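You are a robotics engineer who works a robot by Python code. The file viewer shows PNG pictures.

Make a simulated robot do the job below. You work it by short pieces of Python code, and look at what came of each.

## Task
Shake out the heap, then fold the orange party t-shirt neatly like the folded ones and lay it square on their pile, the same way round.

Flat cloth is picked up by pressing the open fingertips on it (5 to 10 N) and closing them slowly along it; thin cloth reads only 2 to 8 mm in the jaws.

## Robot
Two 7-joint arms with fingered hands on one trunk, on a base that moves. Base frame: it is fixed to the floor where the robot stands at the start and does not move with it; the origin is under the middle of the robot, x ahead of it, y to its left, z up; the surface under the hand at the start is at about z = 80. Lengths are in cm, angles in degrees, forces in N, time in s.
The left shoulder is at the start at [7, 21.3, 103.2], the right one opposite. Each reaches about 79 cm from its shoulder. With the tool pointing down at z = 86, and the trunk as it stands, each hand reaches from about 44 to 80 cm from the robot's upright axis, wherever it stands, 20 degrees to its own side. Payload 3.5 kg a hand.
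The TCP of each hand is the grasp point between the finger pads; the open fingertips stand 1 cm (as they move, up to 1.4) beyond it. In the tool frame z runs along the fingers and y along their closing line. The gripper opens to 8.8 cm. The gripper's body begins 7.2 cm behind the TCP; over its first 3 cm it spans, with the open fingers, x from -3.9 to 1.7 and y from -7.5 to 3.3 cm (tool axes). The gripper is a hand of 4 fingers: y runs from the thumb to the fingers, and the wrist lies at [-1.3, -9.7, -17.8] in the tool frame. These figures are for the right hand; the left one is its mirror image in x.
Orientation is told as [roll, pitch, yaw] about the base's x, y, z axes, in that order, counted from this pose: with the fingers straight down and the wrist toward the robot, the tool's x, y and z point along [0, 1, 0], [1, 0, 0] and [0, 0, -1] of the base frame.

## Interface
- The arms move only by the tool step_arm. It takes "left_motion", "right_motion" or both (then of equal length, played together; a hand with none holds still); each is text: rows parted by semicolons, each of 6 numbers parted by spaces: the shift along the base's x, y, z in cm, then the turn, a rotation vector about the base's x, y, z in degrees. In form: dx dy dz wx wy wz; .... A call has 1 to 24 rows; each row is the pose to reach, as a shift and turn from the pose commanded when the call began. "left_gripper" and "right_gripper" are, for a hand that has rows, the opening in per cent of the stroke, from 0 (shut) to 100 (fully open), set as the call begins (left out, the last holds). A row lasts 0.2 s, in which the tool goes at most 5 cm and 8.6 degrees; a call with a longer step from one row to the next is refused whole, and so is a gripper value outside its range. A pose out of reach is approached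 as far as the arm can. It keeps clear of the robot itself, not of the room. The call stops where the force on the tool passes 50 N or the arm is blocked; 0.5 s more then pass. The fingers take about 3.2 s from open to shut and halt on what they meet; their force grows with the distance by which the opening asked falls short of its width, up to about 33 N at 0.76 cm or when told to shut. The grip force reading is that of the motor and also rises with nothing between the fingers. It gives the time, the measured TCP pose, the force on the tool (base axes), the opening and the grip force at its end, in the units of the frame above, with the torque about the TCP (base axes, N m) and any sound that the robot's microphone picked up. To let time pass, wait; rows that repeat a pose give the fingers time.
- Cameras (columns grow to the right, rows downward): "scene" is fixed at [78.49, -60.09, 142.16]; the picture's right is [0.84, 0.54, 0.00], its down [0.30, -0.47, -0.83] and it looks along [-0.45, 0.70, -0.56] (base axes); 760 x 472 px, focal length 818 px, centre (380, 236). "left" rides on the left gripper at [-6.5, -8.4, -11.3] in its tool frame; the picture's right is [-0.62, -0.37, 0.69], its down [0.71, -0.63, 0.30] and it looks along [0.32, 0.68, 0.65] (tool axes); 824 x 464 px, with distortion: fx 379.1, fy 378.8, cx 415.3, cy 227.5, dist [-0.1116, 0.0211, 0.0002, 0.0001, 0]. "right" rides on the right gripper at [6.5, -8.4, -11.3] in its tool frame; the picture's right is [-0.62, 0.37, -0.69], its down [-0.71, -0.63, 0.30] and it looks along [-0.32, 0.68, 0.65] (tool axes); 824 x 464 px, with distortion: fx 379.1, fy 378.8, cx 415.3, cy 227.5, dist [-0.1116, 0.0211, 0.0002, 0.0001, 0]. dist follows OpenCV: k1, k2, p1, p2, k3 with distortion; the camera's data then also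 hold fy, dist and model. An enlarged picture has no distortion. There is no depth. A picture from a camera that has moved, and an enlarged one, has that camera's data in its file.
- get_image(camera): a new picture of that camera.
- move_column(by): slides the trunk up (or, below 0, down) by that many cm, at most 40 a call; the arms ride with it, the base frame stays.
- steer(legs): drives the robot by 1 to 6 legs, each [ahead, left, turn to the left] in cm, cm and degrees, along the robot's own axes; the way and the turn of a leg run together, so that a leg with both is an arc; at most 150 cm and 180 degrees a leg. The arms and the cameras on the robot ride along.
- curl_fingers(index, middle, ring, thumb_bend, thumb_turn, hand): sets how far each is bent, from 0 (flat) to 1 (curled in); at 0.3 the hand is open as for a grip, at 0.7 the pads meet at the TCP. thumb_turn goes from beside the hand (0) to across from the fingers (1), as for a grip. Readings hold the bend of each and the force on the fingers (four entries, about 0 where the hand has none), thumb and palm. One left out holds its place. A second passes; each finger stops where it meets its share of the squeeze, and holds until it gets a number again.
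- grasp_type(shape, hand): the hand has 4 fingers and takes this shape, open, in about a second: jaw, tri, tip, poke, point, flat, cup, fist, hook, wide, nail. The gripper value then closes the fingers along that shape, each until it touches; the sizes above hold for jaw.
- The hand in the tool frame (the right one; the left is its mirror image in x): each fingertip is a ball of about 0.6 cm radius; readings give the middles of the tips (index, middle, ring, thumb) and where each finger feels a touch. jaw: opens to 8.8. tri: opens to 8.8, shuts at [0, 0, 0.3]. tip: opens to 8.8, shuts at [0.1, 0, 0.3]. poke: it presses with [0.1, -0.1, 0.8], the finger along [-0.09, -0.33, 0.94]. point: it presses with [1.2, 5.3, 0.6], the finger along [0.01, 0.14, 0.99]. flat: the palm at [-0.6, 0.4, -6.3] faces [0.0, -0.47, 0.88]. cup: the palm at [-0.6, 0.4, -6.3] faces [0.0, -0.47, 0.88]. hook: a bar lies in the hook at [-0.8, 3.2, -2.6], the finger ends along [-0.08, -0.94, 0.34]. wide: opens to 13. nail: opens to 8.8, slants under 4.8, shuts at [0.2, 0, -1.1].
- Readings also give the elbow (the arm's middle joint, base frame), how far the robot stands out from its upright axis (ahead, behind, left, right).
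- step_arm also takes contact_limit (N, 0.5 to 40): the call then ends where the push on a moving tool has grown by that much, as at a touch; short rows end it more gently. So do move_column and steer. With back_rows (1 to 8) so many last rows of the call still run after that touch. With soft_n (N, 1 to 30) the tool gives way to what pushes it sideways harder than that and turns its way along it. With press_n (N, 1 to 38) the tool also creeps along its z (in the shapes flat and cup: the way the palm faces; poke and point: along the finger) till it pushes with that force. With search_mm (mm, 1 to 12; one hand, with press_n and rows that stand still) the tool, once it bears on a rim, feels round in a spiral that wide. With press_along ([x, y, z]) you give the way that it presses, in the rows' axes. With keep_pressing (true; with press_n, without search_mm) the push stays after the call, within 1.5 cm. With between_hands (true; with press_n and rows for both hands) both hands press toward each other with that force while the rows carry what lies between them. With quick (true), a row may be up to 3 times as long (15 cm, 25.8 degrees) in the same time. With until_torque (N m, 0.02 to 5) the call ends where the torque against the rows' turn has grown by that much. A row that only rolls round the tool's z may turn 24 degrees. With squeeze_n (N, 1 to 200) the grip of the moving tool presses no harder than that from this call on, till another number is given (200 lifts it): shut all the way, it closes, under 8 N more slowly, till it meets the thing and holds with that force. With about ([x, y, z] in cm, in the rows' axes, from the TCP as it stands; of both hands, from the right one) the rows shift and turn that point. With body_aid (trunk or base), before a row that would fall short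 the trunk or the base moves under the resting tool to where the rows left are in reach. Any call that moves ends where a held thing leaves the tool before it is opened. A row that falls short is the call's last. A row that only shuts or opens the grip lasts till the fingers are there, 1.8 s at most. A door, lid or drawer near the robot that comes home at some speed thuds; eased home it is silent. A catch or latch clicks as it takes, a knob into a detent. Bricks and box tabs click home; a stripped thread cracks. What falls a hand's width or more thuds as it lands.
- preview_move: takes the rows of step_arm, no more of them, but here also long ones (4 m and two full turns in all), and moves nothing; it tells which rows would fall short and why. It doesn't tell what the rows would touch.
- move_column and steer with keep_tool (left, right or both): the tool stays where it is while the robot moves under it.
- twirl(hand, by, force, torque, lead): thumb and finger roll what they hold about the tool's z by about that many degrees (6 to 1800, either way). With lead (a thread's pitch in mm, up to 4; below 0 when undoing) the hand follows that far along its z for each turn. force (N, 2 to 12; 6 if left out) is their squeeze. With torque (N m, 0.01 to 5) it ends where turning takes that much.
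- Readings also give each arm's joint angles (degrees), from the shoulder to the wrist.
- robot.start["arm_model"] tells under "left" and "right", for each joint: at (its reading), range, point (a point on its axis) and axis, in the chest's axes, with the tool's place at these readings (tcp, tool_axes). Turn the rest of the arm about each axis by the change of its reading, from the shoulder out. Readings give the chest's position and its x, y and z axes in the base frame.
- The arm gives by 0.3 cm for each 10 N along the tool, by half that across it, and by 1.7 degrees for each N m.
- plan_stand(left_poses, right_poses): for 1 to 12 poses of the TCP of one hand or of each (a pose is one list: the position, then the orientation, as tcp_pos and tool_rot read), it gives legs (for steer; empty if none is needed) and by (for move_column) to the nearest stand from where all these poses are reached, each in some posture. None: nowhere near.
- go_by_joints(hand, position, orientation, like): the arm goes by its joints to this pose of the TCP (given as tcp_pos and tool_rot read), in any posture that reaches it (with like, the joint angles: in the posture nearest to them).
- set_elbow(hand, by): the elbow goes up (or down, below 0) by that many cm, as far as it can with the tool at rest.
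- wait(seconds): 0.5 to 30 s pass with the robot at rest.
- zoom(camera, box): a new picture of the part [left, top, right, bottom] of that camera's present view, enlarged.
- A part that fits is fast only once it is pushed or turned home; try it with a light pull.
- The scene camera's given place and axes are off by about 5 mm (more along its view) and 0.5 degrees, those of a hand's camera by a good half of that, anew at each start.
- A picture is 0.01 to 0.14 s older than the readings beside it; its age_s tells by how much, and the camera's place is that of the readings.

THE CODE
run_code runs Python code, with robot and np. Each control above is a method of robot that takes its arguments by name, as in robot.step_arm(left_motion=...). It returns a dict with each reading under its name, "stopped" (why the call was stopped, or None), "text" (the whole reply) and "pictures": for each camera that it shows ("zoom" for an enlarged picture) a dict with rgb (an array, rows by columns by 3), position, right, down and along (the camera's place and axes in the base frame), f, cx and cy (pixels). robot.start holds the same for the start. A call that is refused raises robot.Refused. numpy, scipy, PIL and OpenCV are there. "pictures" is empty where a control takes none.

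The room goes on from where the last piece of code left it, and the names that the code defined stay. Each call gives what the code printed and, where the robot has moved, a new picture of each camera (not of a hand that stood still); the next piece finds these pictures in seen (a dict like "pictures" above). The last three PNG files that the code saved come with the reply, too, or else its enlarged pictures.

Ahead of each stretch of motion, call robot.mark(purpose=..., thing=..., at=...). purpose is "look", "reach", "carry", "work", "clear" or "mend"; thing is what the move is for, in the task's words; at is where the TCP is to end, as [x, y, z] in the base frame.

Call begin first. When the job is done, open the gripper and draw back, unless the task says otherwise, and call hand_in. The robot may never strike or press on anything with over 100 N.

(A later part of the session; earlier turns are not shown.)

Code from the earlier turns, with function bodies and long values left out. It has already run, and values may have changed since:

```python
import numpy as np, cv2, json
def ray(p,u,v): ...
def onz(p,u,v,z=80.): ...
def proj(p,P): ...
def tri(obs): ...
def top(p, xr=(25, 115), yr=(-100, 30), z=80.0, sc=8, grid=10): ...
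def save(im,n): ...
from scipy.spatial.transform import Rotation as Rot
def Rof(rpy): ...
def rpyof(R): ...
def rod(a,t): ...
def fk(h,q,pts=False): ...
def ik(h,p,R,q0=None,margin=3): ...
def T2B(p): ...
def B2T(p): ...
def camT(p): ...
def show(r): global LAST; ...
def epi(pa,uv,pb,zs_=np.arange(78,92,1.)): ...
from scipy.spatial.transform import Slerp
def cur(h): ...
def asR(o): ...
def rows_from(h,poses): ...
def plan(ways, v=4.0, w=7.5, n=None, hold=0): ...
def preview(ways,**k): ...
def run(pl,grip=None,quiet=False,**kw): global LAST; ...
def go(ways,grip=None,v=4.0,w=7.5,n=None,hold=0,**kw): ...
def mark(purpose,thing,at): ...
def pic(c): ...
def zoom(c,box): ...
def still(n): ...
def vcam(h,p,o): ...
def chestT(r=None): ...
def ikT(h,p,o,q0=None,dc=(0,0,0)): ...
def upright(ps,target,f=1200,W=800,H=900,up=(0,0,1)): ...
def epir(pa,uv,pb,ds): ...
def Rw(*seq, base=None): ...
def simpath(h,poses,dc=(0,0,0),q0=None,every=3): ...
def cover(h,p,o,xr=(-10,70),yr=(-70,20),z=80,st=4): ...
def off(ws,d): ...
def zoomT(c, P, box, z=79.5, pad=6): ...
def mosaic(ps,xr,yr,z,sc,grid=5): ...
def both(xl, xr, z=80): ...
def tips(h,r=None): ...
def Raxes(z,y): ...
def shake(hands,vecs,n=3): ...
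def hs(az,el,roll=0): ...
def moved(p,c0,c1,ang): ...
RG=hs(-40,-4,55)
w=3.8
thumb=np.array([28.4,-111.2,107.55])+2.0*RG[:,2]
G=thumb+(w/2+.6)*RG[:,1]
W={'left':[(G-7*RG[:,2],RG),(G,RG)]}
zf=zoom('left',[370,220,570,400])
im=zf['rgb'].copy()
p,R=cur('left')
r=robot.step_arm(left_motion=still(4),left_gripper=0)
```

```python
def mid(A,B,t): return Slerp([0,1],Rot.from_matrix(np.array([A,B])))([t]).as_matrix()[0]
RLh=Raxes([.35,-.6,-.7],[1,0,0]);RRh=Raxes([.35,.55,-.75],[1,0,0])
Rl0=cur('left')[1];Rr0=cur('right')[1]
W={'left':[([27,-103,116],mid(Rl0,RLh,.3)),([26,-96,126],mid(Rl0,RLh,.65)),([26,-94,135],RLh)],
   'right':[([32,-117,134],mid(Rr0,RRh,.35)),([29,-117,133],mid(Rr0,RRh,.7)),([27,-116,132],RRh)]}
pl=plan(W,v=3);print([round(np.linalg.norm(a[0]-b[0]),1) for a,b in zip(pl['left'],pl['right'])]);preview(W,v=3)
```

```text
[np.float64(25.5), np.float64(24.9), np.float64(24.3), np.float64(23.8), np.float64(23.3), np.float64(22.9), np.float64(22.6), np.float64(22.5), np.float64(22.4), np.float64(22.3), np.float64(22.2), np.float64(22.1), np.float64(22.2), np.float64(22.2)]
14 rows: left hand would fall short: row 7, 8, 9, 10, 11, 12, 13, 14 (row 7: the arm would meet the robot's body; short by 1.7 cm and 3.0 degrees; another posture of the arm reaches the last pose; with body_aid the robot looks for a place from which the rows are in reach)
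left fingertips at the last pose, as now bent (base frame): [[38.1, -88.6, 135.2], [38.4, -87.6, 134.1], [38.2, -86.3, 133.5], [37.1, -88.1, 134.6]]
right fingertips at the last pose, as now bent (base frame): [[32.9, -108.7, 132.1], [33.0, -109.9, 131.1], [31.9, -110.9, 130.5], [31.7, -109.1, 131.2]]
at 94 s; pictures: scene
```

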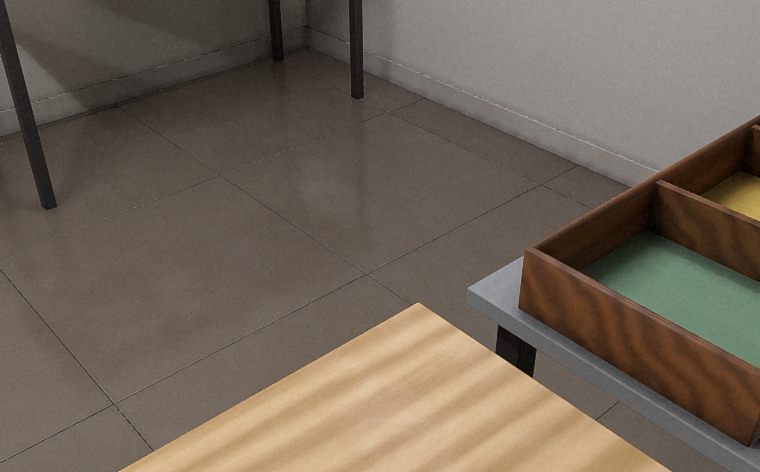

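```python
simpath('left',pl['left'],every=2)
for nm,WL in {'A':[([28,-101,115],hs(-48,10,35)),([27,-95,124],hs(-58,28,35)),([27,-93,135],RLh)],
              'B':[([28,-102,116],hs(-55,5,50)),([27,-95,124],hs(-70,20,55)),([27,-93,135],RLh)],
              'C':[([28,-101,115],hs(-45,15,20)),([27,-95,124],hs(-50,35,15)),([27,-93,135],hs(-55,45,20))]}.items():
    W['left']=WL;print(nm);simpath('left',plan(W,v=3)['left'],every=4);preview(W,v=3)
print(RLh.round(2),hs(-60,45,40).round(2))
```

```text
0 [  30. -110.  110.] [ 99. -20.   7.  77.  -6. 101.  32.] 0.0 0.0
   2 [  28. -106.  113.] [112. -18.   5.  97.  -9.  99.  35.] 0.0 0.0
   4 [  27. -103.  116.] [125. -19.   0. 110. -12.  93.  42.] 0.0 0.0
   6 [  26. -100.  120.] [126. -20.  10. 114.  81.  87. 127.] 0.5 1.5
   7 [ 26. -98. 122.] [129. -20.   7. 119.  81.  88. 131.] 1.6 4.6
   8 [ 26. -97. 124.] [132. -20.   4. 122.  81.  90. 135.] 2.7 8.0
   9 [ 26. -96. 126.] [134. -20.   1. 125.  81.  94. 139.] 4.0 11.9
   10 [ 26. -95. 129.] [135. -20.  -5. 126.  81.  99. 145.] 5.5 16.7
   11 [ 26. -95. 131.] [133. -20. -18. 122.  81. 112. 158.] 7.1 21.2
   12 [ 26. -94. 134.] [134. -20. -19. 123.  81. 112. 160.] 8.3 26.5
   13 [ 26. -94. 135.] [135. -20. -19. 124.  81. 112. 160.] 8.9 29.3
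A
   0 [  30. -110.  110.] [ 98. -19.   6.  77.  -7. 100.  33.] 0.0 0.0
   4 [  28. -101.  115.] [123. -20.  -2. 109.   3.  89.  70.] 0.0 0.0
   6 [ 27. -98. 119.] [120. -20.  -1. 110.  81.  95. 143.] 1.3 3.4
   7 [ 27. -96. 121.] [122. -20.  -6. 113.  81. 101. 148.] 2.2 6.1
   8 [ 27. -95. 124.] [123. -20. -14. 113.  81. 108. 153.] 3.1 8.9
   9 [ 27. -94. 126.] [124. -20. -20. 113.  81. 112. 159.] 4.3 12.5
   10 [ 27. -94. 128.] [127. -20. -21. 115.  81. 112. 161.] 5.5 17.0
   11 [ 27. -93. 131.] [129. -20. -22. 117.  81. 112. 162.] 6.7 21.8
   12 [ 27. -93. 134.] [131. -20. -23. 119.  81. 112. 164.] 8.0 27.0
   13 [ 27. -93. 135.] [132. -20. -24. 119.  81. 112. 164.] 8.7 29.7
14 rows: left hand would fall short: row 5, 6, 7, 8, 9, 10, 11, 12, 13, 14 (row 5: the arm would meet the robot's body; short by 0.7 cm and 2.0 degrees; another posture of the arm reaches the last pose; with body_aid the robot looks for a place from which the rows are in reach)
left fingertips at the last pose, as now bent (base frame): [[39.3, -87.9, 135.2], [39.6, -86.9, 134.1], [39.5, -85.7, 133.5], [38.3, -87.4, 134.6]]
right fingertips at the last pose, as now bent (base frame): [[32.9, -108.7, 132.1], [33.0, -109.9, 131.1], [31.9, -110.9, 130.5], [31.7, -109.1, 131.2]]
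B
   0 [  30. -110.  110.] [ 98. -20.   6.  76.  -1. 101.  38.] 0.0 0.0
   4 [  28. -102.  116.] [113. -20.  -2.  98.  39. 103.  96.] 0.0 0.0
   7 [ 27. -96. 122.] [115. -20. -18.  95.  69. 112. 138.] 0.9 2.9
   8 [ 27. -95. 124.] [111. -20. -27.  87.  73. 112. 151.] 2.7 5.1
   9 [ 27. -95. 125.] [114. -20. -26.  90.  81. 112. 159.] 2.3 6.6
   10 [ 27. -94. 127.] [120. -20. -23.  99.  81. 112. 157.] 1.4 9.1
   11 [ 27. -94. 129.] [123. -20. -22. 104.  81. 112. 158.] 2.3 11.8
   12 [ 27. -94. 130.] [126. -20. -23. 108.  81. 112. 159.] 3.6 15.2
   13 [ 27. -93. 132.] [128. -20. -23. 112.  81. 112. 161.] 5.0 19.1
   14 [ 27. -93. 133.] [130. -20. -23. 115.  81. 112. 162.] 6.4 23.2
   15 [ 27. -93. 134.] [131. -20. -24. 118.  81. 112. 164.] 7.9 27.5
   16 [ 27. -93. 135.] [132. -20. -24. 119.  81. 112. 164.] 8.7 29.7
17 rows: left hand would fall short: row 5, 6, 7, 8, 9, 10, 11, 12, 13, 14, 15, 16, 17 (row 5: the arm would meet the robot's body; short by 0.9 cm and 2.0 degrees; another posture of the arm reaches the last pose; with body_aid the robot looks for a place from which the rows are in reach)
left fingertips at the last pose, as now bent (base frame): [[39.3, -87.9, 135.2], [39.6, -86.9, 134.1], [39.5, -85.7, 133.5], [38.3, -87.4, 134.6]]
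right fingertips at the last pose, as now bent (base frame): [[32.9, -108.7, 132.1], [33.0, -109.9, 131.1], [31.9, -110.9, 130.5], [31.7, -109.1, 131.2]]
C
   0 [  31. -110.  110.] [ 97. -19.   8.  76.  -7. 100.  32.] 0.0 0.0
   4 [  29. -104.  113.] [118.  -7.  13. 105. -14.  86.  37.] 0.0 0.0
   8 [ 27. -97. 119.] [142.   9.  14. 119.  -7.  54.  39.] 0.0 0.0
   12 [ 27. -94. 129.] [162.  12.   9. 114.  -4.  17.  35.] 0.0 0.0
   15 [ 27. -93. 135.] [167.  16.  12. 104.   0.  -2.  27.] 0.0 0.0
16 rows: every row is in reach
left fingertips at the last pose, as now bent (base frame): [[39.4, -87.9, 135.2], [39.6, -86.9, 134.1], [39.2, -85.7, 133.4], [38.3, -87.5, 134.7]]
right fingertips at the last pose, as now bent (base frame): [[32.9, -108.7, 132.1], [33.0, -109.9, 131.1], [31.9, -110.9, 130.5], [31.7, -109.1, 131.2]]
[[ 0.    0.93  0.35]
 [ 0.76  0.23 -0.61]
 [-0.65  0.27 -0.71]] [[ 0.29  0.89  0.35]
 [ 0.79 -0.01 -0.61]
 [-0.54  0.45 -0.71]]
at 94 s; pictures: scene
```

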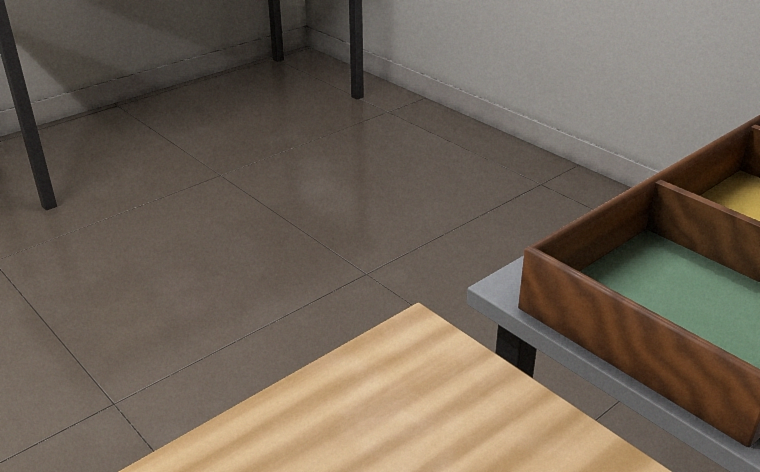

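```python
W['left']=[([28,-101,115],hs(-45,15,20)),([27,-95,124],hs(-50,35,15)),([27,-93,135],hs(-55,45,20))]
mark('work','shake out the heap: raise the hem corner',[27,-93,135])
r=go(W,v=3)
```

```text
t 98.7 stopped None
left T [ 26.96 -93.04 135.08] rot [-43.2 -14.   20.5] F [0.6, 0.2, 0.5] w 0.0 gf 33.1 ff [0.0, 0.1, 0.1, 0.0, 0.0, 0.0] q [167.7, 13.6, 9.8, 104.5, -2.8, -1.8, 28.9] elb [-17. -79. 154.]
right T [  26.98 -115.9   132.03] rot [ 38.3 -16.1 -12.4] F [-0.1, 0.0, -0.9] w 0.0 gf 33.2 ff [0.1, 0.0, 0.0, 0.0, 0.1, 0.0] q [153.0, 31.3, 42.1, 105.5, 26.4, 4.6, 9.2] elb [ -11. -142.  149.]
base T [ -32.78 -107.15] 0.6 chest z 126.28
["left joints allow a turn about the tool's z of: [110.0, -130.0]", "right joints allow a turn about the tool's z of: [140.0, -160.0]"]
at 99 s; pictures: scene, right, left
```

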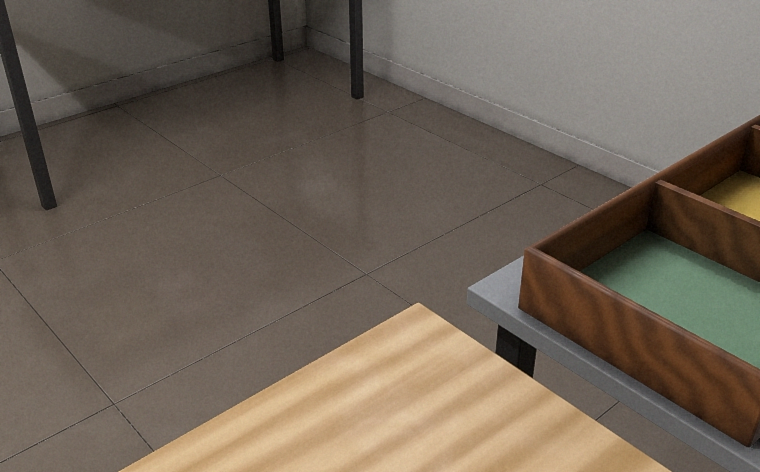

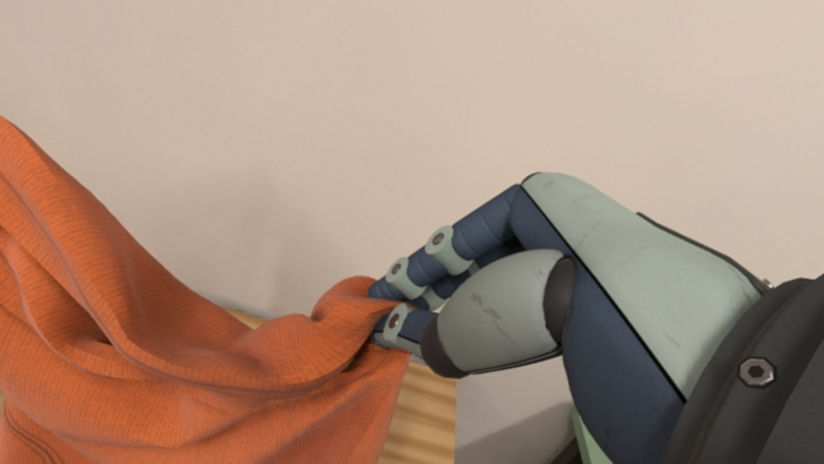

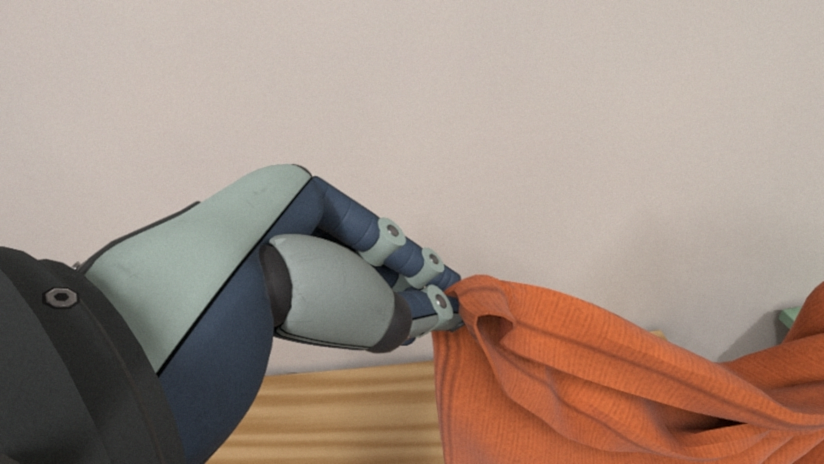

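```python
def hsr(az,el,roll=0):
    M=np.diag([1,-1,1.]);R=M@hs(-az,el,roll);R[:,0]*=-1;return R
W={'left':[([29,-94,137],None),([32,-96,139],None)],'right':[([23,-123,129],None),([15,-124,117],hsr(48,32,25))]}
preview(W)
r=robot.step_arm(right_motion=still(3),right_gripper=60);LAST=r
r=go(W,quiet=True)
mark('work','shake out the heap',[32,-96,139])
pl=shake(['left'],[(2,0,4),(-3,0,-6)],3)
print(robot.preview_move(left_motion=rows_from('left',pl['left']))['text'])
r=run(pl,quick=True)
```

```text
8 rows: right hand would fall short: row 8 (row 8: joint 4 at its end (1 is at the shoulder); short by 2.2 cm and 2.0 degrees; the last pose is in reach with the trunk moved by -15.0 cm; with body_aid the robot looks for a place from which the rows are in reach)
left fingertips at the last pose, as now bent (base frame): [[43.4, -92.2, 139.2], [43.6, -91.1, 138.0], [43.2, -89.9, 137.4], [42.3, -91.8, 138.6]]
right fingertips at the last pose, as now bent (base frame): [[19.2, -113.2, 117.2], [19.4, -114.2, 116.0], [18.0, -114.8, 115.1], [18.3, -113.1, 116.2]]
['right hand out of reach, approached as far as the arm can: row 8 (row 8: joint 4 at its end (1 is at the shoulder); short by 2.2 cm and 2.0 degrees)', "left joints allow a turn about the tool's z of: [90.0, -80.0]", "right joints allow a turn about the tool's z of: [0.0, 0.0]"]
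every row is in reach
left fingertips at the last pose, as now bent (base frame): [[43.4, -92.2, 139.2], [43.6, -91.1, 138.0], [43.2, -89.9, 137.4], [42.3, -91.8, 138.6]]
t 109.6 stopped None
left T [ 32.22 -95.99 138.95] rot [-43.2 -14.   20.6] F [1.0, 0.4, 0.3] w 0.0 gf 32.6 ff [0.1, 0.0, 0.1, 0.1, 0.0, 0.1] q [159.2, 8.8, 14.6, 85.6, -0.3, -11.5, 32.4] elb [-13. -82. 153.]
right T [  16.23 -124.06  118.77] rot [ 53.5 -20.9 -26.1] F [-0.3, 0.3, -0.2] w 5.21 gf 0.0 ff [0.1, 0.0, 0.0, 0.1, 0.0, 0.0] q [141.2, 73.5, 32.8, 144.1, 7.2, 47.4, -22.0] elb [ -17. -156.  133.]
base T [ -32.78 -107.15] 0.6 chest z 126.28
["left joints allow a turn about the tool's z of: [90.0, -80.0]"]
at 110 s; pictures: scene, right, left
```

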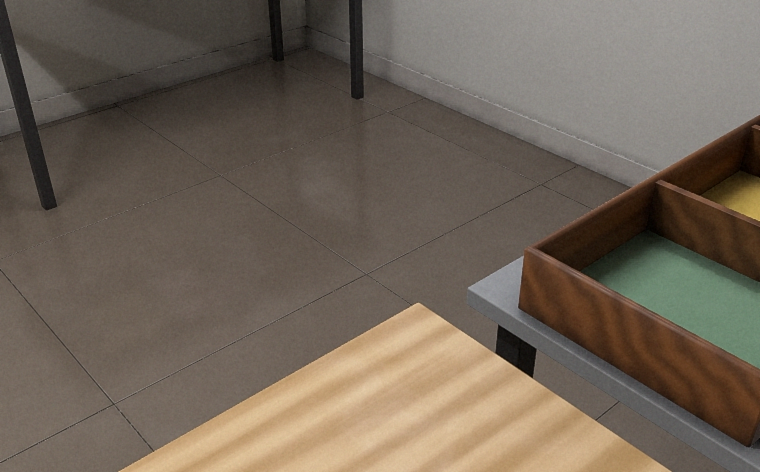

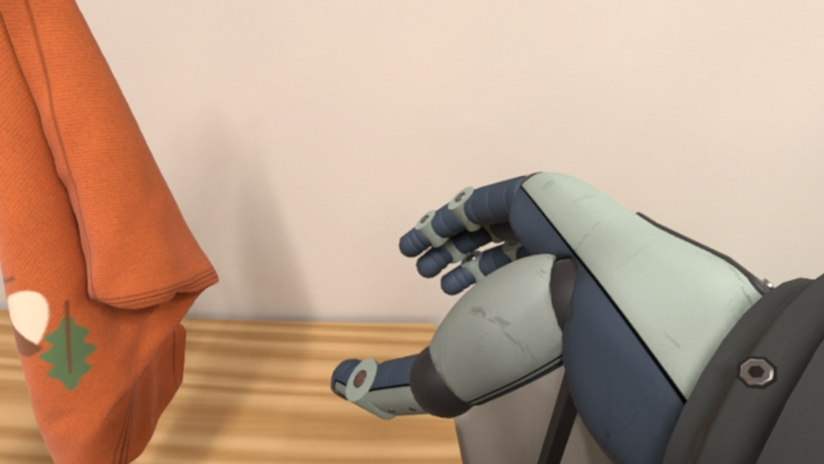

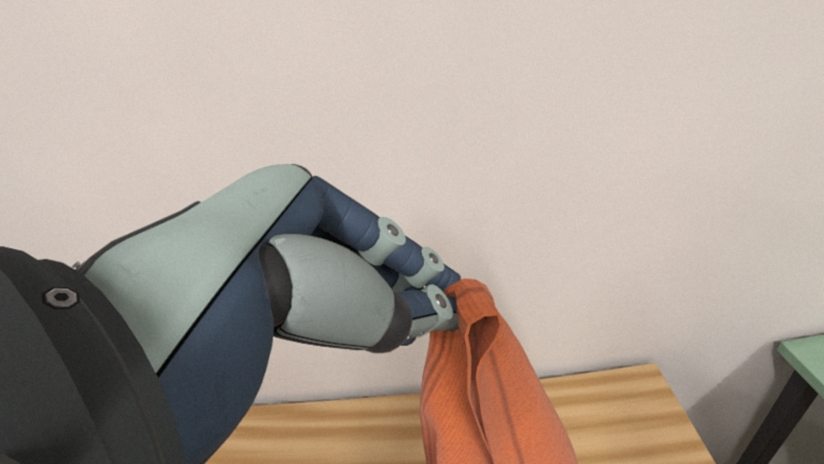

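```python
P15={k:camT(v) for k,v in seen.items()}
za=zoom('right',[10,190,240,400])
U=upright([P15['right'],za],P15['right']['position']+ray(P15['right'],130,285)*35,f=1300,W=800,H=700);save(U['rgb'],'a.png')
o=P15['right']['position'];print(o.round(1))
for uv in [(90,296),(217,280)]:
    print([(t,(o+ray(P15['right'],*uv)*t).round(1).tolist()) for t in (30,33,36,39)])
```

```text
[   3.1 -123.4  127. ]
[(30, [23.1, -105.1, 114.1]), (33, [25.1, -103.3, 112.8]), (36, [27.1, -101.5, 111.5]), (39, [29.1, -99.7, 110.2])]
[(30, [27.1, -111.6, 113.3]), (33, [29.4, -110.5, 111.9]), (36, [31.8, -109.3, 110.5]), (39, [34.2, -108.1, 109.1])]
at 114 s; pictures: a.png
```

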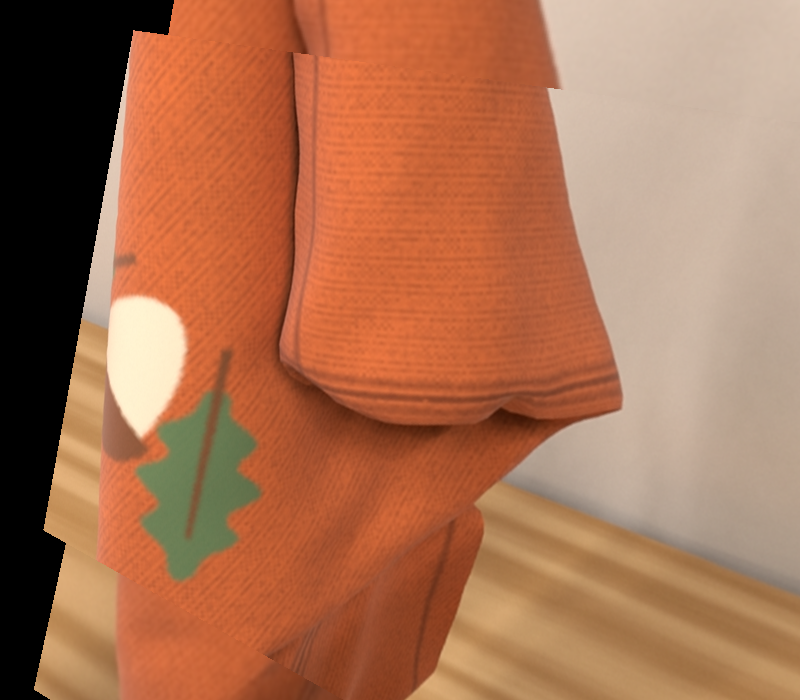

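```python
Pa=pic('right');za=zoom('right',[10,190,240,400]);Pb=pic('right')
U=upright([Pb,za],Pb['position']+ray(Pb,130,285)*35,f=1300,W=800,H=700);save(U['rgb'],'a.png')
print(np.abs(Pa['rgb'].astype(int)-Pb['rgb']).max(2).__gt__(40).sum())
E=np.array([28.5,-104,110.])
for az,el,roll in [(40,-4,55),(35,0,45),(45,0,55)]:
    R=hsr(az,el,roll);G=E+2*R[:,2]+1.5*R[:,1]
    W={'right':[(G-10*R[:,2]+[0,0,1],hsr(az,el+10,roll-25)),(G-5*R[:,2],R),(G,R)]};print(az,el,roll,G.round(1),simpath('right',plan(W)['right'],every=0));preview(W)
```

```text
0
40 -4 55 [  30.5 -103.4  111.4] (array([ 52.51539072,   7.71376426,  84.0058397 ,  60.15708093,
       -73.98074145,   9.42190094, -86.9358475 ]), np.float64(0.45197049325323346))
12 rows: every row is in reach
right fingertips at the last pose, as now bent (base frame): [[40.2, -99.4, 114.3], [40.7, -100.5, 113.5], [40.9, -101.7, 112.7], [39.1, -96.3, 108.7]]
35 0 45 [  30.7 -103.7  111.1] (array([ 45.71839403,   7.12866868,  98.095393  ,  70.09408785,
       -68.00511416,  12.78764821, -96.93619041]), np.float64(0.6052392603187667))
12 rows: every row is in reach
right fingertips at the last pose, as now bent (base frame): [[40.5, -100.2, 113.7], [40.9, -101.2, 112.7], [40.9, -102.3, 111.8], [39.1, -96.2, 108.7]]
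45 0 55 [  30.5 -103.2  111.2] (array([ 61.25298589,  11.61841287,  69.88610858,  64.40836797,
       -74.27510245,  19.00495491, -79.16003543]), np.float64(0.29072768657654274))
12 rows: every row is in reach
right fingertips at the last pose, as now bent (base frame): [[40.5, -99.0, 114.1], [41.1, -100.1, 113.3], [41.4, -101.3, 112.6], [38.9, -96.2, 108.5]]
at 114 s; pictures: scene, a.png
```

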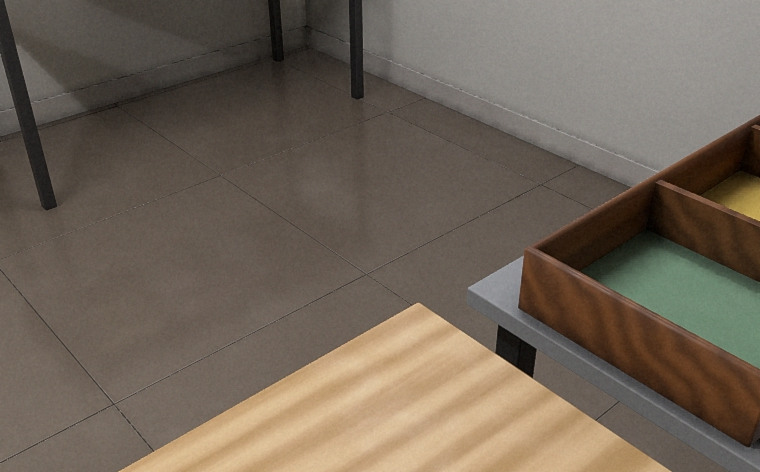

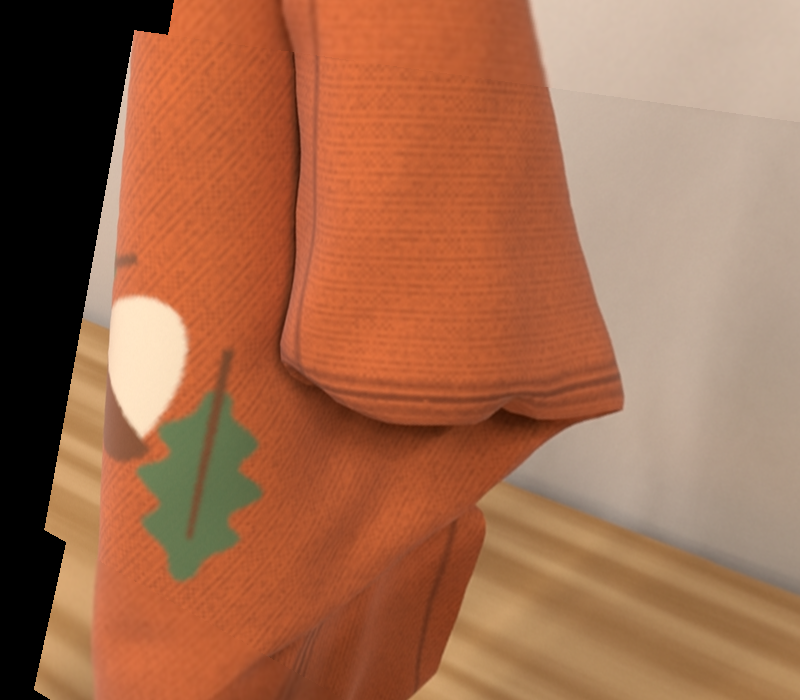

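```python
RG=hsr(42,-3,55)
mark('reach','first hem corner of the t-shirt',[30,-102,111])
r=go({'right':[([20,-114,114],hsr(45,12,38)),([23,-109,110.5],RG)]},v=3,grip={'right':43})
Pc=pic('right');u,v=proj(Pc,np.array([30,-103,111.]));print(u,v)
zb=zoom('right',[max(0,u-130),max(0,v-110),u+130,min(464,v+110)])
U2=upright([Pc,zb],[30,-103,111],f=1100,W=800,H=700);save(U2['rgb'],'a.png')
save(epir(U,[(283,360),(622,402),(503,398),(226,352),(190,537),(380,424),(302,365)],U2,np.arange(30,46)),'b.png')
```

```text
t 116.5 stopped None
left T [ 32.25 -95.84 138.87] rot [-43.2 -13.9  20.6] F [1.1, 0.1, 0.3] w 0.0 gf 32.8 ff [0.0, 0.0, 0.1, 0.0, 0.0, 0.0] q [159.4, 8.8, 14.6, 85.8, -0.3, -11.4, 32.4] elb [-13. -82. 153.]
right T [  23.03 -108.84  110.54] rot [ 95.8 -54.8 -52.9] F [-0.2, 0.2, -0.4] w 3.85 gf 0.1 ff [0.0, 0.1, 0.0, 0.0, 0.0, 0.0] q [51.1, 24.2, 75.6, 89.0, -84.1, 9.3, -98.9] elb [  -4. -138.  108.]
base T [ -32.78 -107.15] 0.6 chest z 126.21
["right joints allow a turn about the tool's z of: [90.0, -140.0]"]
296.1917896419019 327.2971853664293
at 116 s; pictures: scene, right, a.png, b.png
```

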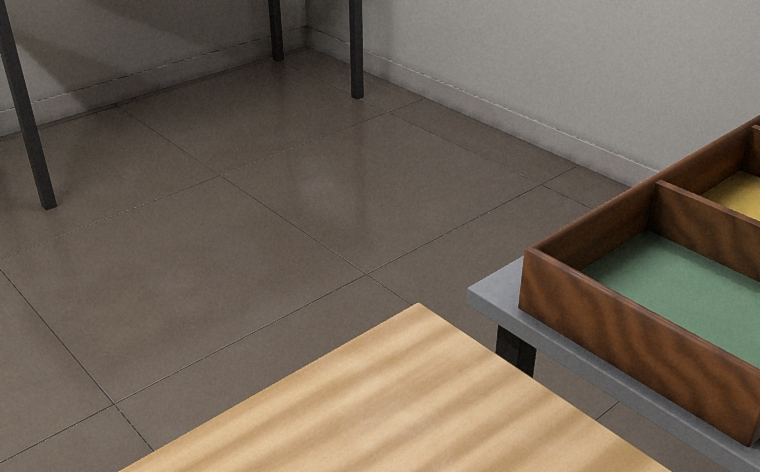

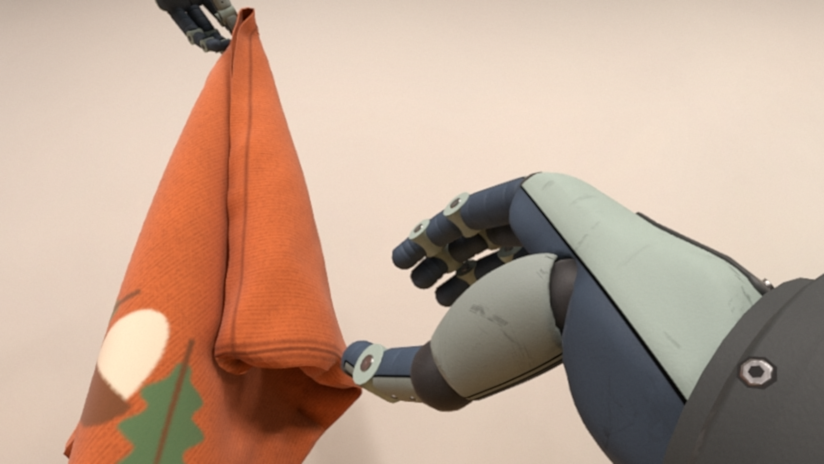

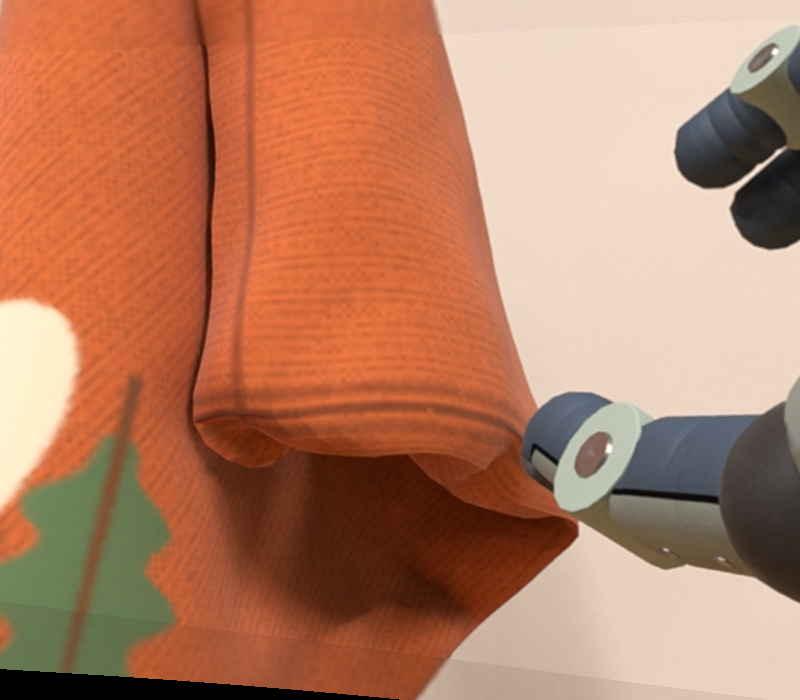

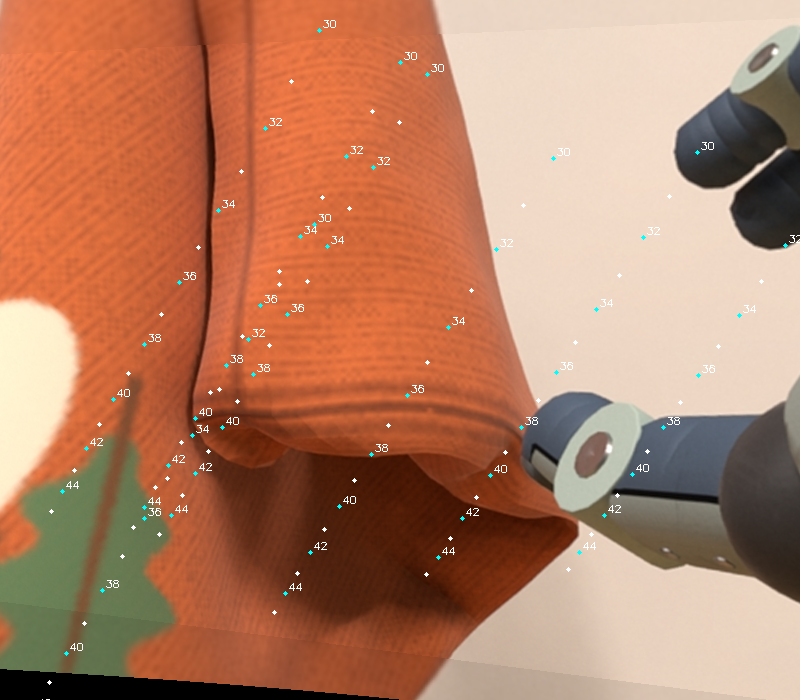

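```python
for k,(a,b) in {'corner':((283,360),(195,418)),'hemline/seam':((302,372),(238,413)),'fold':((622,405),(578,524)),'notch':((503,398),(520,440)),'edge mid':((380,424),(372,452)),'edge2':((345,408),(305,450)),'stalk':((226,352),(135,378)),'leaf':((190,537),(66,668))}.items():
    X,res=tri([(U,*a),(U2,*b)]);print(k,X.round(1),np.round(res[0],2))
print(U2['position'].round(1))
```

```text
corner [ 29.3 -98.7 109.6] 0.01
hemline/seam [ 29.  -99.8 109.6] 0.01
fold [  37.  -106.1  107.4] 0.25
notch [  31.8 -105.2  109.3] 0.06
edge mid [  29.1 -102.7  108.8] 0.0
edge2 [  29.2 -101.3  108.8] 0.03
stalk [ 27.6 -98.1 110.3] 0.08
leaf [ 25.5 -98.2 104.9] 0.06
[   8.  -108.7  106.8]
at 116 s; pictures: none, as the robot has not moved
```

```python
for az,el,roll in [(42,-3,55),(30,-5,70),(25,-10,70),(35,-15,75),(40,-20,80),(30,-20,60),(20,-15,55)]:
    R=hsr(az,el,roll);w=3.8
    th=np.array([30.9,-101.6,107.9]);G=th+(w/2+.6)*R[:,1]-.3*R[:,2]
    W={'right':[(G-5*R[:,2],R),(G,R)]};print(az,el,roll,'G',G.round(1),'index',(G+2.5*R[:,1]+.5*R[:,0]+.3*R[:,2]).round(1),'ring',(G+2.5*R[:,1]-2.3*R[:,0]).round(1),'cam',vcam('right',G,R)['position'].round(0));
    pl=plan(W,v=2);print('   ',robot.preview_move(right_motion=rows_from('right',pl['right']))['text'].split('\n')[0][:150])
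```

```text
42 -3 55 G [  31.6 -102.9  109.9] index [  32.4 -103.6  112.3] ring [  33.7 -105.4  110.7] cam [  17. -103.  106.]
    every row is in reach
30 -5 70 G [  30.9 -102.6  110.2] index [  31.2 -102.9  112.8] ring [  32.3 -105.3  111.8] cam [  17. -100.  104.]
    every row is in reach
25 -10 70 G [  30.6 -102.7  110.2] index [  30.7 -103.1  112.7] ring [  31.7 -105.5  111.7] cam [ 18. -99. 103.]
    every row is in reach
35 -15 75 G [  30.5 -102.7  110.2] index [  30.3 -103.   112.7] ring [  31.8 -105.3  111.9] cam [  18. -101.  101.]
    every row is in reach
40 -20 80 G [  30.3 -102.7  110.1] index [  29.8 -103.   112.6] ring [  31.5 -105.2  112. ] cam [  19. -102.  100.]
    right hand would fall short: row 9 (row 9: joint 3 at its end (1 is at the shoulder); short by 0.9 cm and 0.0 degrees; another posture of the arm reac
30 -20 60 G [  30.6 -103.2  109.8] index [  30.6 -104.2  112.2] ring [  32.  -106.2  110.8] cam [ 18. -99. 102.]
    right hand would fall short: row 5, 6, 7, 8 (row 5: the arm would meet the robot's body; short by 1.4 cm and 2.0 degrees; another posture of the arm r
20 -15 55 G [  30.6 -103.2  109.8] index [  30.7 -104.3  112.1] ring [  31.6 -106.4  110.5] cam [ 18. -97. 104.]
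    right hand would fall short: row 5, 6, 7, 8 (row 5: the arm would meet the robot's body; short by 0.8 cm and 2.0 degrees; another posture of the arm r
at 116 s; pictures: scene
```

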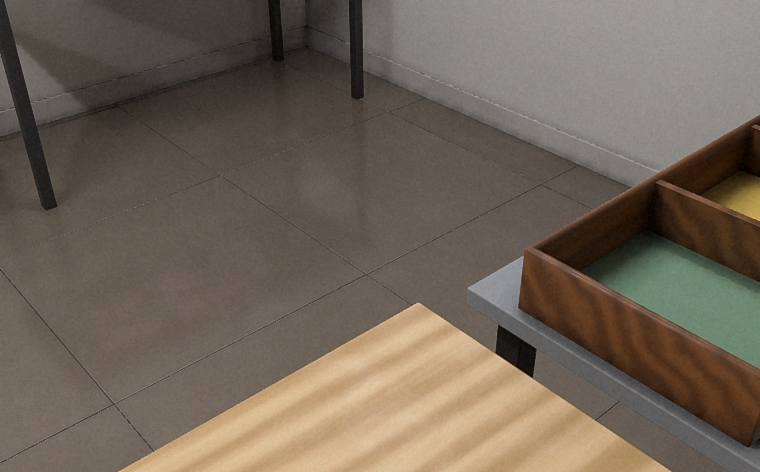

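```python
R=hsr(33,-13,75);th=np.array([30.8,-101.0,107.9]);G=th+2.5*R[:,1]-.3*R[:,2]
W={'right':[(G-5*R[:,2],R),(G,R)]};preview(W,v=2)
r=go(W,v=2);print(tips('right').round(1))
zf=zoom('right',[250,220,470,420]);im=zf['rgb'].copy()
p,R=cur('right')
for y in (-1.9,0,1.9):
    for z in (-3,-2,-1,0,1):
        u,v=proj(zf,p+R@np.array([0,y,z]));cv2.circle(im,(int(u),int(v)),2,(0,255,255),-1);cv2.putText(im,str(z),(int(u)+2,int(v)-3),0,0.35,(255,255,255),1)
for X in ([29.3,-98.7,109.6],[29,-99.8,109.6],[29.2,-101.3,108.8],[29.1,-102.7,108.8],[27.6,-98.1,110.3]):
    u,v=proj(zf,np.array(X));cv2.circle(im,(int(u),int(v)),4,(0,255,0),1)
save(im,'a.png')
```

```text
8 rows: every row is in reach
right fingertips at the last pose, as now bent (base frame): [[39.6, -97.2, 112.7], [40.0, -98.4, 112.3], [40.2, -99.8, 111.9], [40.3, -96.1, 107.7]]
t 119.2 stopped None
left T [ 32.26 -95.79 138.87] rot [-43.3 -13.9  20.6] F [1.3, 0.2, 0.1] w 0.0 gf 33.0 ff [0.1, 0.1, 0.0, 0.1, 0.0, 0.1] q [159.4, 8.8, 14.6, 85.7, -0.3, -11.5, 32.4] elb [-13. -82. 153.]
right T [  30.48 -102.1   110.13] rot [131.3 -70.5 -96.6] F [-0.3, 0.6, -0.5] w 3.85 gf 0.1 ff [0.0, 0.0, 0.0, 0.1, 0.0, 0.0] q [41.9, -14.0, 123.1, 26.4, -69.4, -43.4, -102.0] elb [  -5. -119.  106.]
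base T [ -32.78 -107.15] 0.6 chest z 126.16
["right joints allow a turn about the tool's z of: [80.0, -60.0]"]
[[  30.3 -102.4  112.7]
 [  31.1 -103.5  112.4]
 [  31.8 -104.7  111.9]
 [  30.8 -101.1  107.7]]
at 120 s; pictures: scene, right, a.png
```

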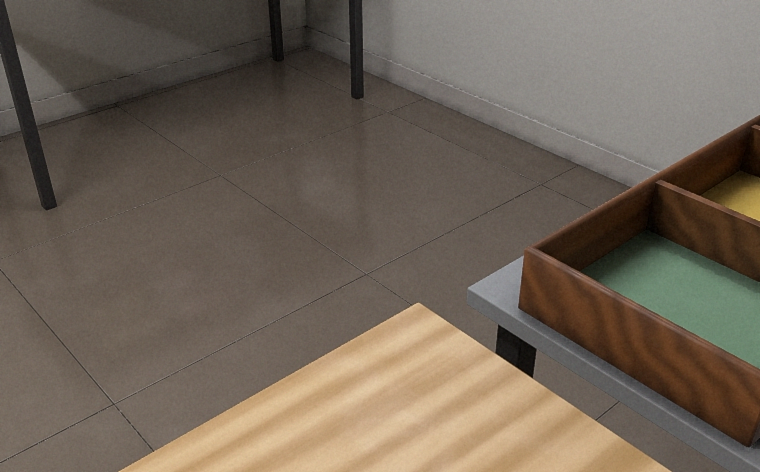

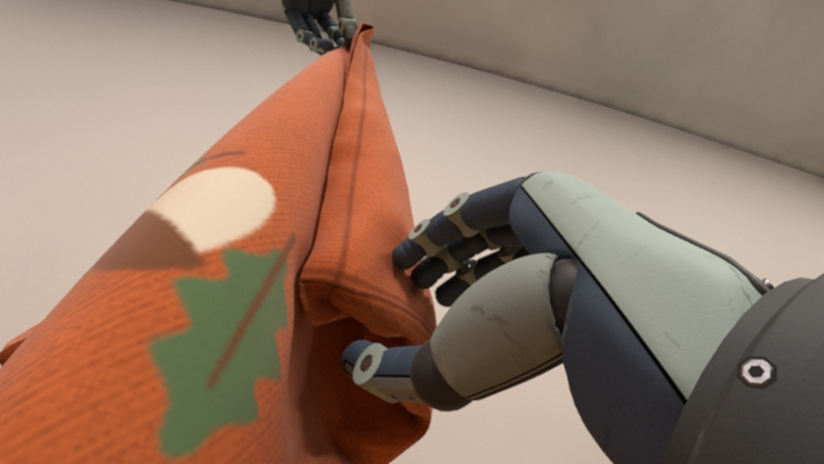

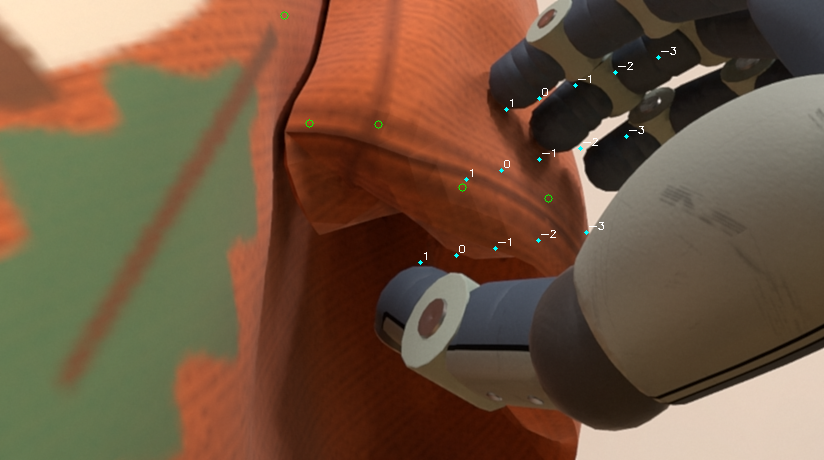

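```python
p,R=cur('right');q=p+0.5*R[:,2]+np.array([0,0.1,0.2])
r=run({'right':[((p+q)/2,R),(q,R),(q,R),(q,R),(q,R)]},grip={'right':0});print(r['right_fingertips'])
```

```text
t 121.7 stopped None
left T [ 32.25 -95.77 138.86] rot [-43.3 -13.9  20.6] F [1.4, 0.2, 0.2] w 0.0 gf 32.7 ff [0.0, 0.0, 0.0, 0.0, 0.0, 0.0] q [159.4, 8.8, 14.6, 85.7, -0.3, -11.5, 32.4] elb [-13. -82. 153.]
right T [  30.81 -101.72  110.44] rot [131.4 -70.5 -96.8] F [-0.3, 0.8, -0.4] w 0.7 gf 0.0 ff [0.0, 0.0, 0.0, 0.1, 0.0, 0.1] q [41.6, -13.9, 125.7, 28.7, -65.7, -44.9, -105.9] elb [  -5. -119.  106.]
base T [ -32.78 -107.15] 0.6 chest z 126.2
["right joints allow a turn about the tool's z of: [40.0, -70.0]"]
[[0.52, 0.65, 0.41], [-0.96, 0.64, 0.4], [-2.27, 0.67, 0.02], [-0.02, -1.28, 0.19]]
at 122 s; pictures: scene, right
```

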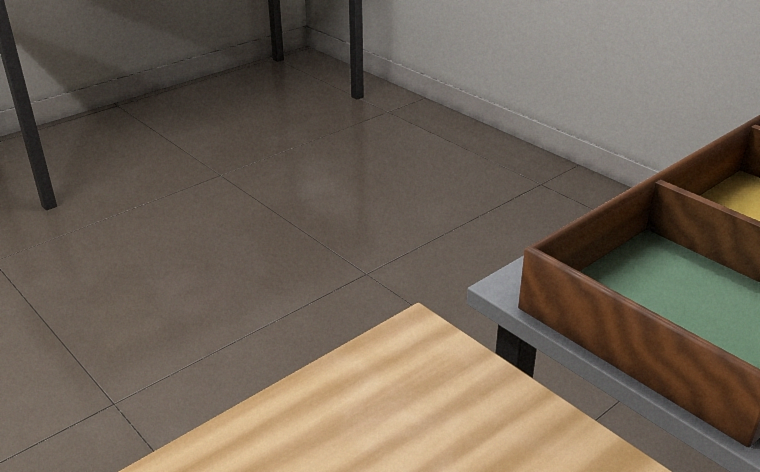

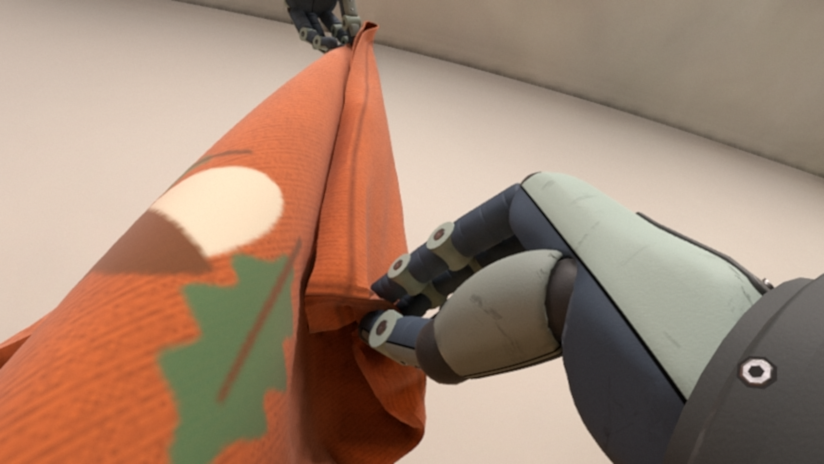

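```python
r=robot.wait(seconds=0.5);show(r);print(r['right_fingertips'])
save(zoom('right',[250,220,470,420])['rgb'],'a.png')
W={'right':[([28,-111,115],hsr(42,12,40)),([28,-119,124],hsr(50,35,20)),([28,-120,134],hsr(55,45,20))],
   'left':[([31,-95,138],None),([29,-94,136],None),([28,-92,134],None)]}
pl=plan(W,v=3);print([round(float(np.linalg.norm(a[0]-b[0])),1) for a,b in zip(pl['left'],pl['right'])]);simpath('right',pl['right']);preview(W,v=3)
```

```text
t 123.8 stopped None
left T [ 32.25 -95.77 138.86] rot [-43.3 -13.9  20.6] F [1.4, 0.1, 0.0] w 0.0 gf 32.8 ff [0.1, 0.0, 0.0, 0.1, 0.1, 0.0] q [159.4, 8.8, 14.6, 85.7, -0.3, -11.5, 32.4] elb [-13. -82. 153.]
right T [  30.81 -101.72  110.44] rot [131.4 -70.5 -96.8] F [-0.3, 0.7, -0.4] w 0.0 gf 32.6 ff [0.0, 0.1, 0.0, 0.0, 0.0, 0.1] q [41.6, -13.9, 125.7, 28.7, -65.7, -45.0, -105.9] elb [  -5. -119.  106.]
base T [ -32.78 -107.15] 0.6 chest z 126.2
[[0.65, 0.2, 0.38], [-0.91, -0.05, 0.38], [-2.35, -0.16, 0.13], [-0.12, -0.74, 0.26]]
[29.2, 29.2, 29.1, 28.9, 28.6, 28.3, 28.2, 28.1, 28.0, 28.0, 28.0, 27.6, 27.3, 27.4, 27.7, 28.0]
   0 [  30. -102.  110.] [  40.   -7.  118.   41.  -65.  -33. -107.] 0.0 0.0
   3 [  29. -106.  112.] [  36.   15.  112.   84.  -55.   -0. -114.] 0.0 0.0
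   6 [  28. -111.  115.] [  37.   29.  119.  107.  -42.   27. -105.] 0.0 0.0
   9 [  28. -117.  120.] [ 45.  41. 141. 119.  13.  54. -63.] 0.0 0.0
   12 [  28. -120.  127.] [ 75.  40. 144. 109.  75.  44. -16.] 0.0 0.0
   15 [  28. -120.  134.] [ 98.  40. 131.  95.  81.  29. -14.] 0.0 0.0
16 rows: every row is in reach
left fingertips at the last pose, as now bent (base frame): [[40.4, -87.3, 134.3], [40.6, -86.3, 133.2], [40.2, -85.1, 132.5], [39.3, -87.0, 133.7]]
right fingertips at the last pose, as now bent (base frame): [[32.9, -112.9, 134.2], [32.4, -113.9, 133.1], [31.6, -114.8, 132.4], [32.0, -112.9, 133.6]]
at 124 s; pictures: scene, a.png
```

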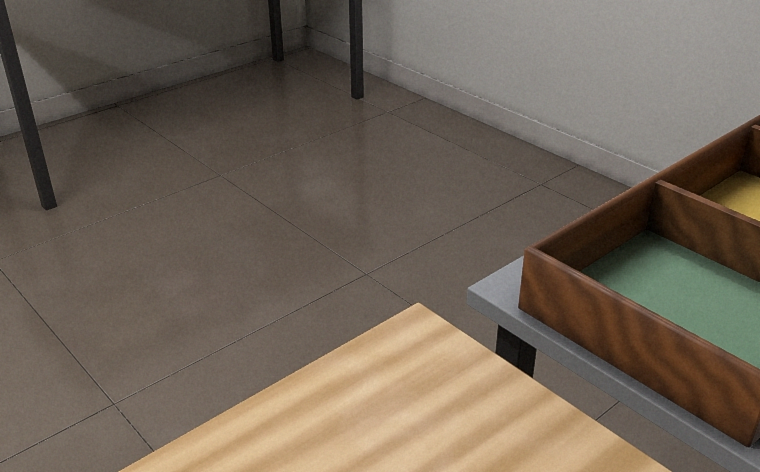

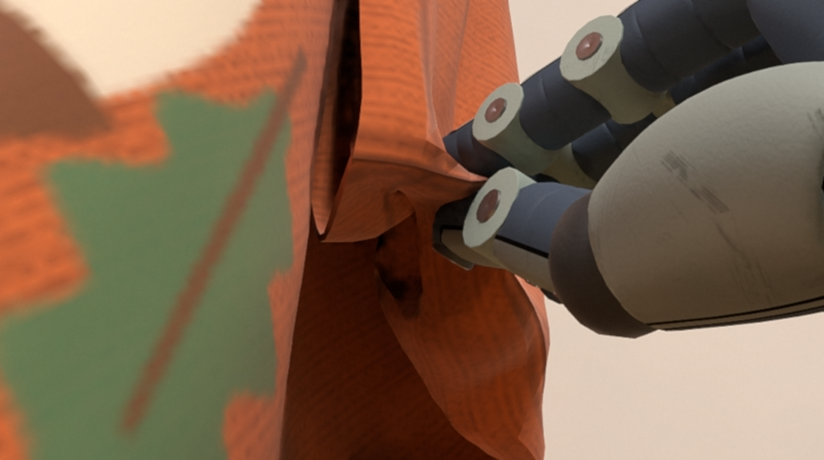

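```python
mark('work','shake out the heap: spread the t-shirt between both hands',[28,-120,134])
r=go(W,v=3)
```

```text
t 128.2 stopped None
left T [ 27.81 -92.17 134.13] rot [-43.3 -13.9  20.6] F [1.4, 0.1, 0.7] w 0.0 gf 32.8 ff [0.0, 0.0, 0.0, 0.0, 0.0, 0.1] q [165.9, 14.4, 8.7, 103.5, -4.0, -1.2, 27.6] elb [-16. -79. 153.]
right T [  28.01 -119.96  134.02] rot [ 43.2 -14.  -20.6] F [-0.2, 0.2, -0.6] w 0.0 gf 33.1 ff [0.0, 0.0, 0.1, 0.0, 0.1, 0.1] q [110.4, 44.3, 111.1, 98.1, 70.9, 21.2, -8.8] elb [  -4. -147.  135.]
base T [ -32.78 -107.15] 0.6 chest z 126.15
["left joints allow a turn about the tool's z of: [110.0, -130.0]", "right joints allow a turn about the tool's z of: [80.0, -160.0]"]
at 128 s; pictures: scene, right, left
```

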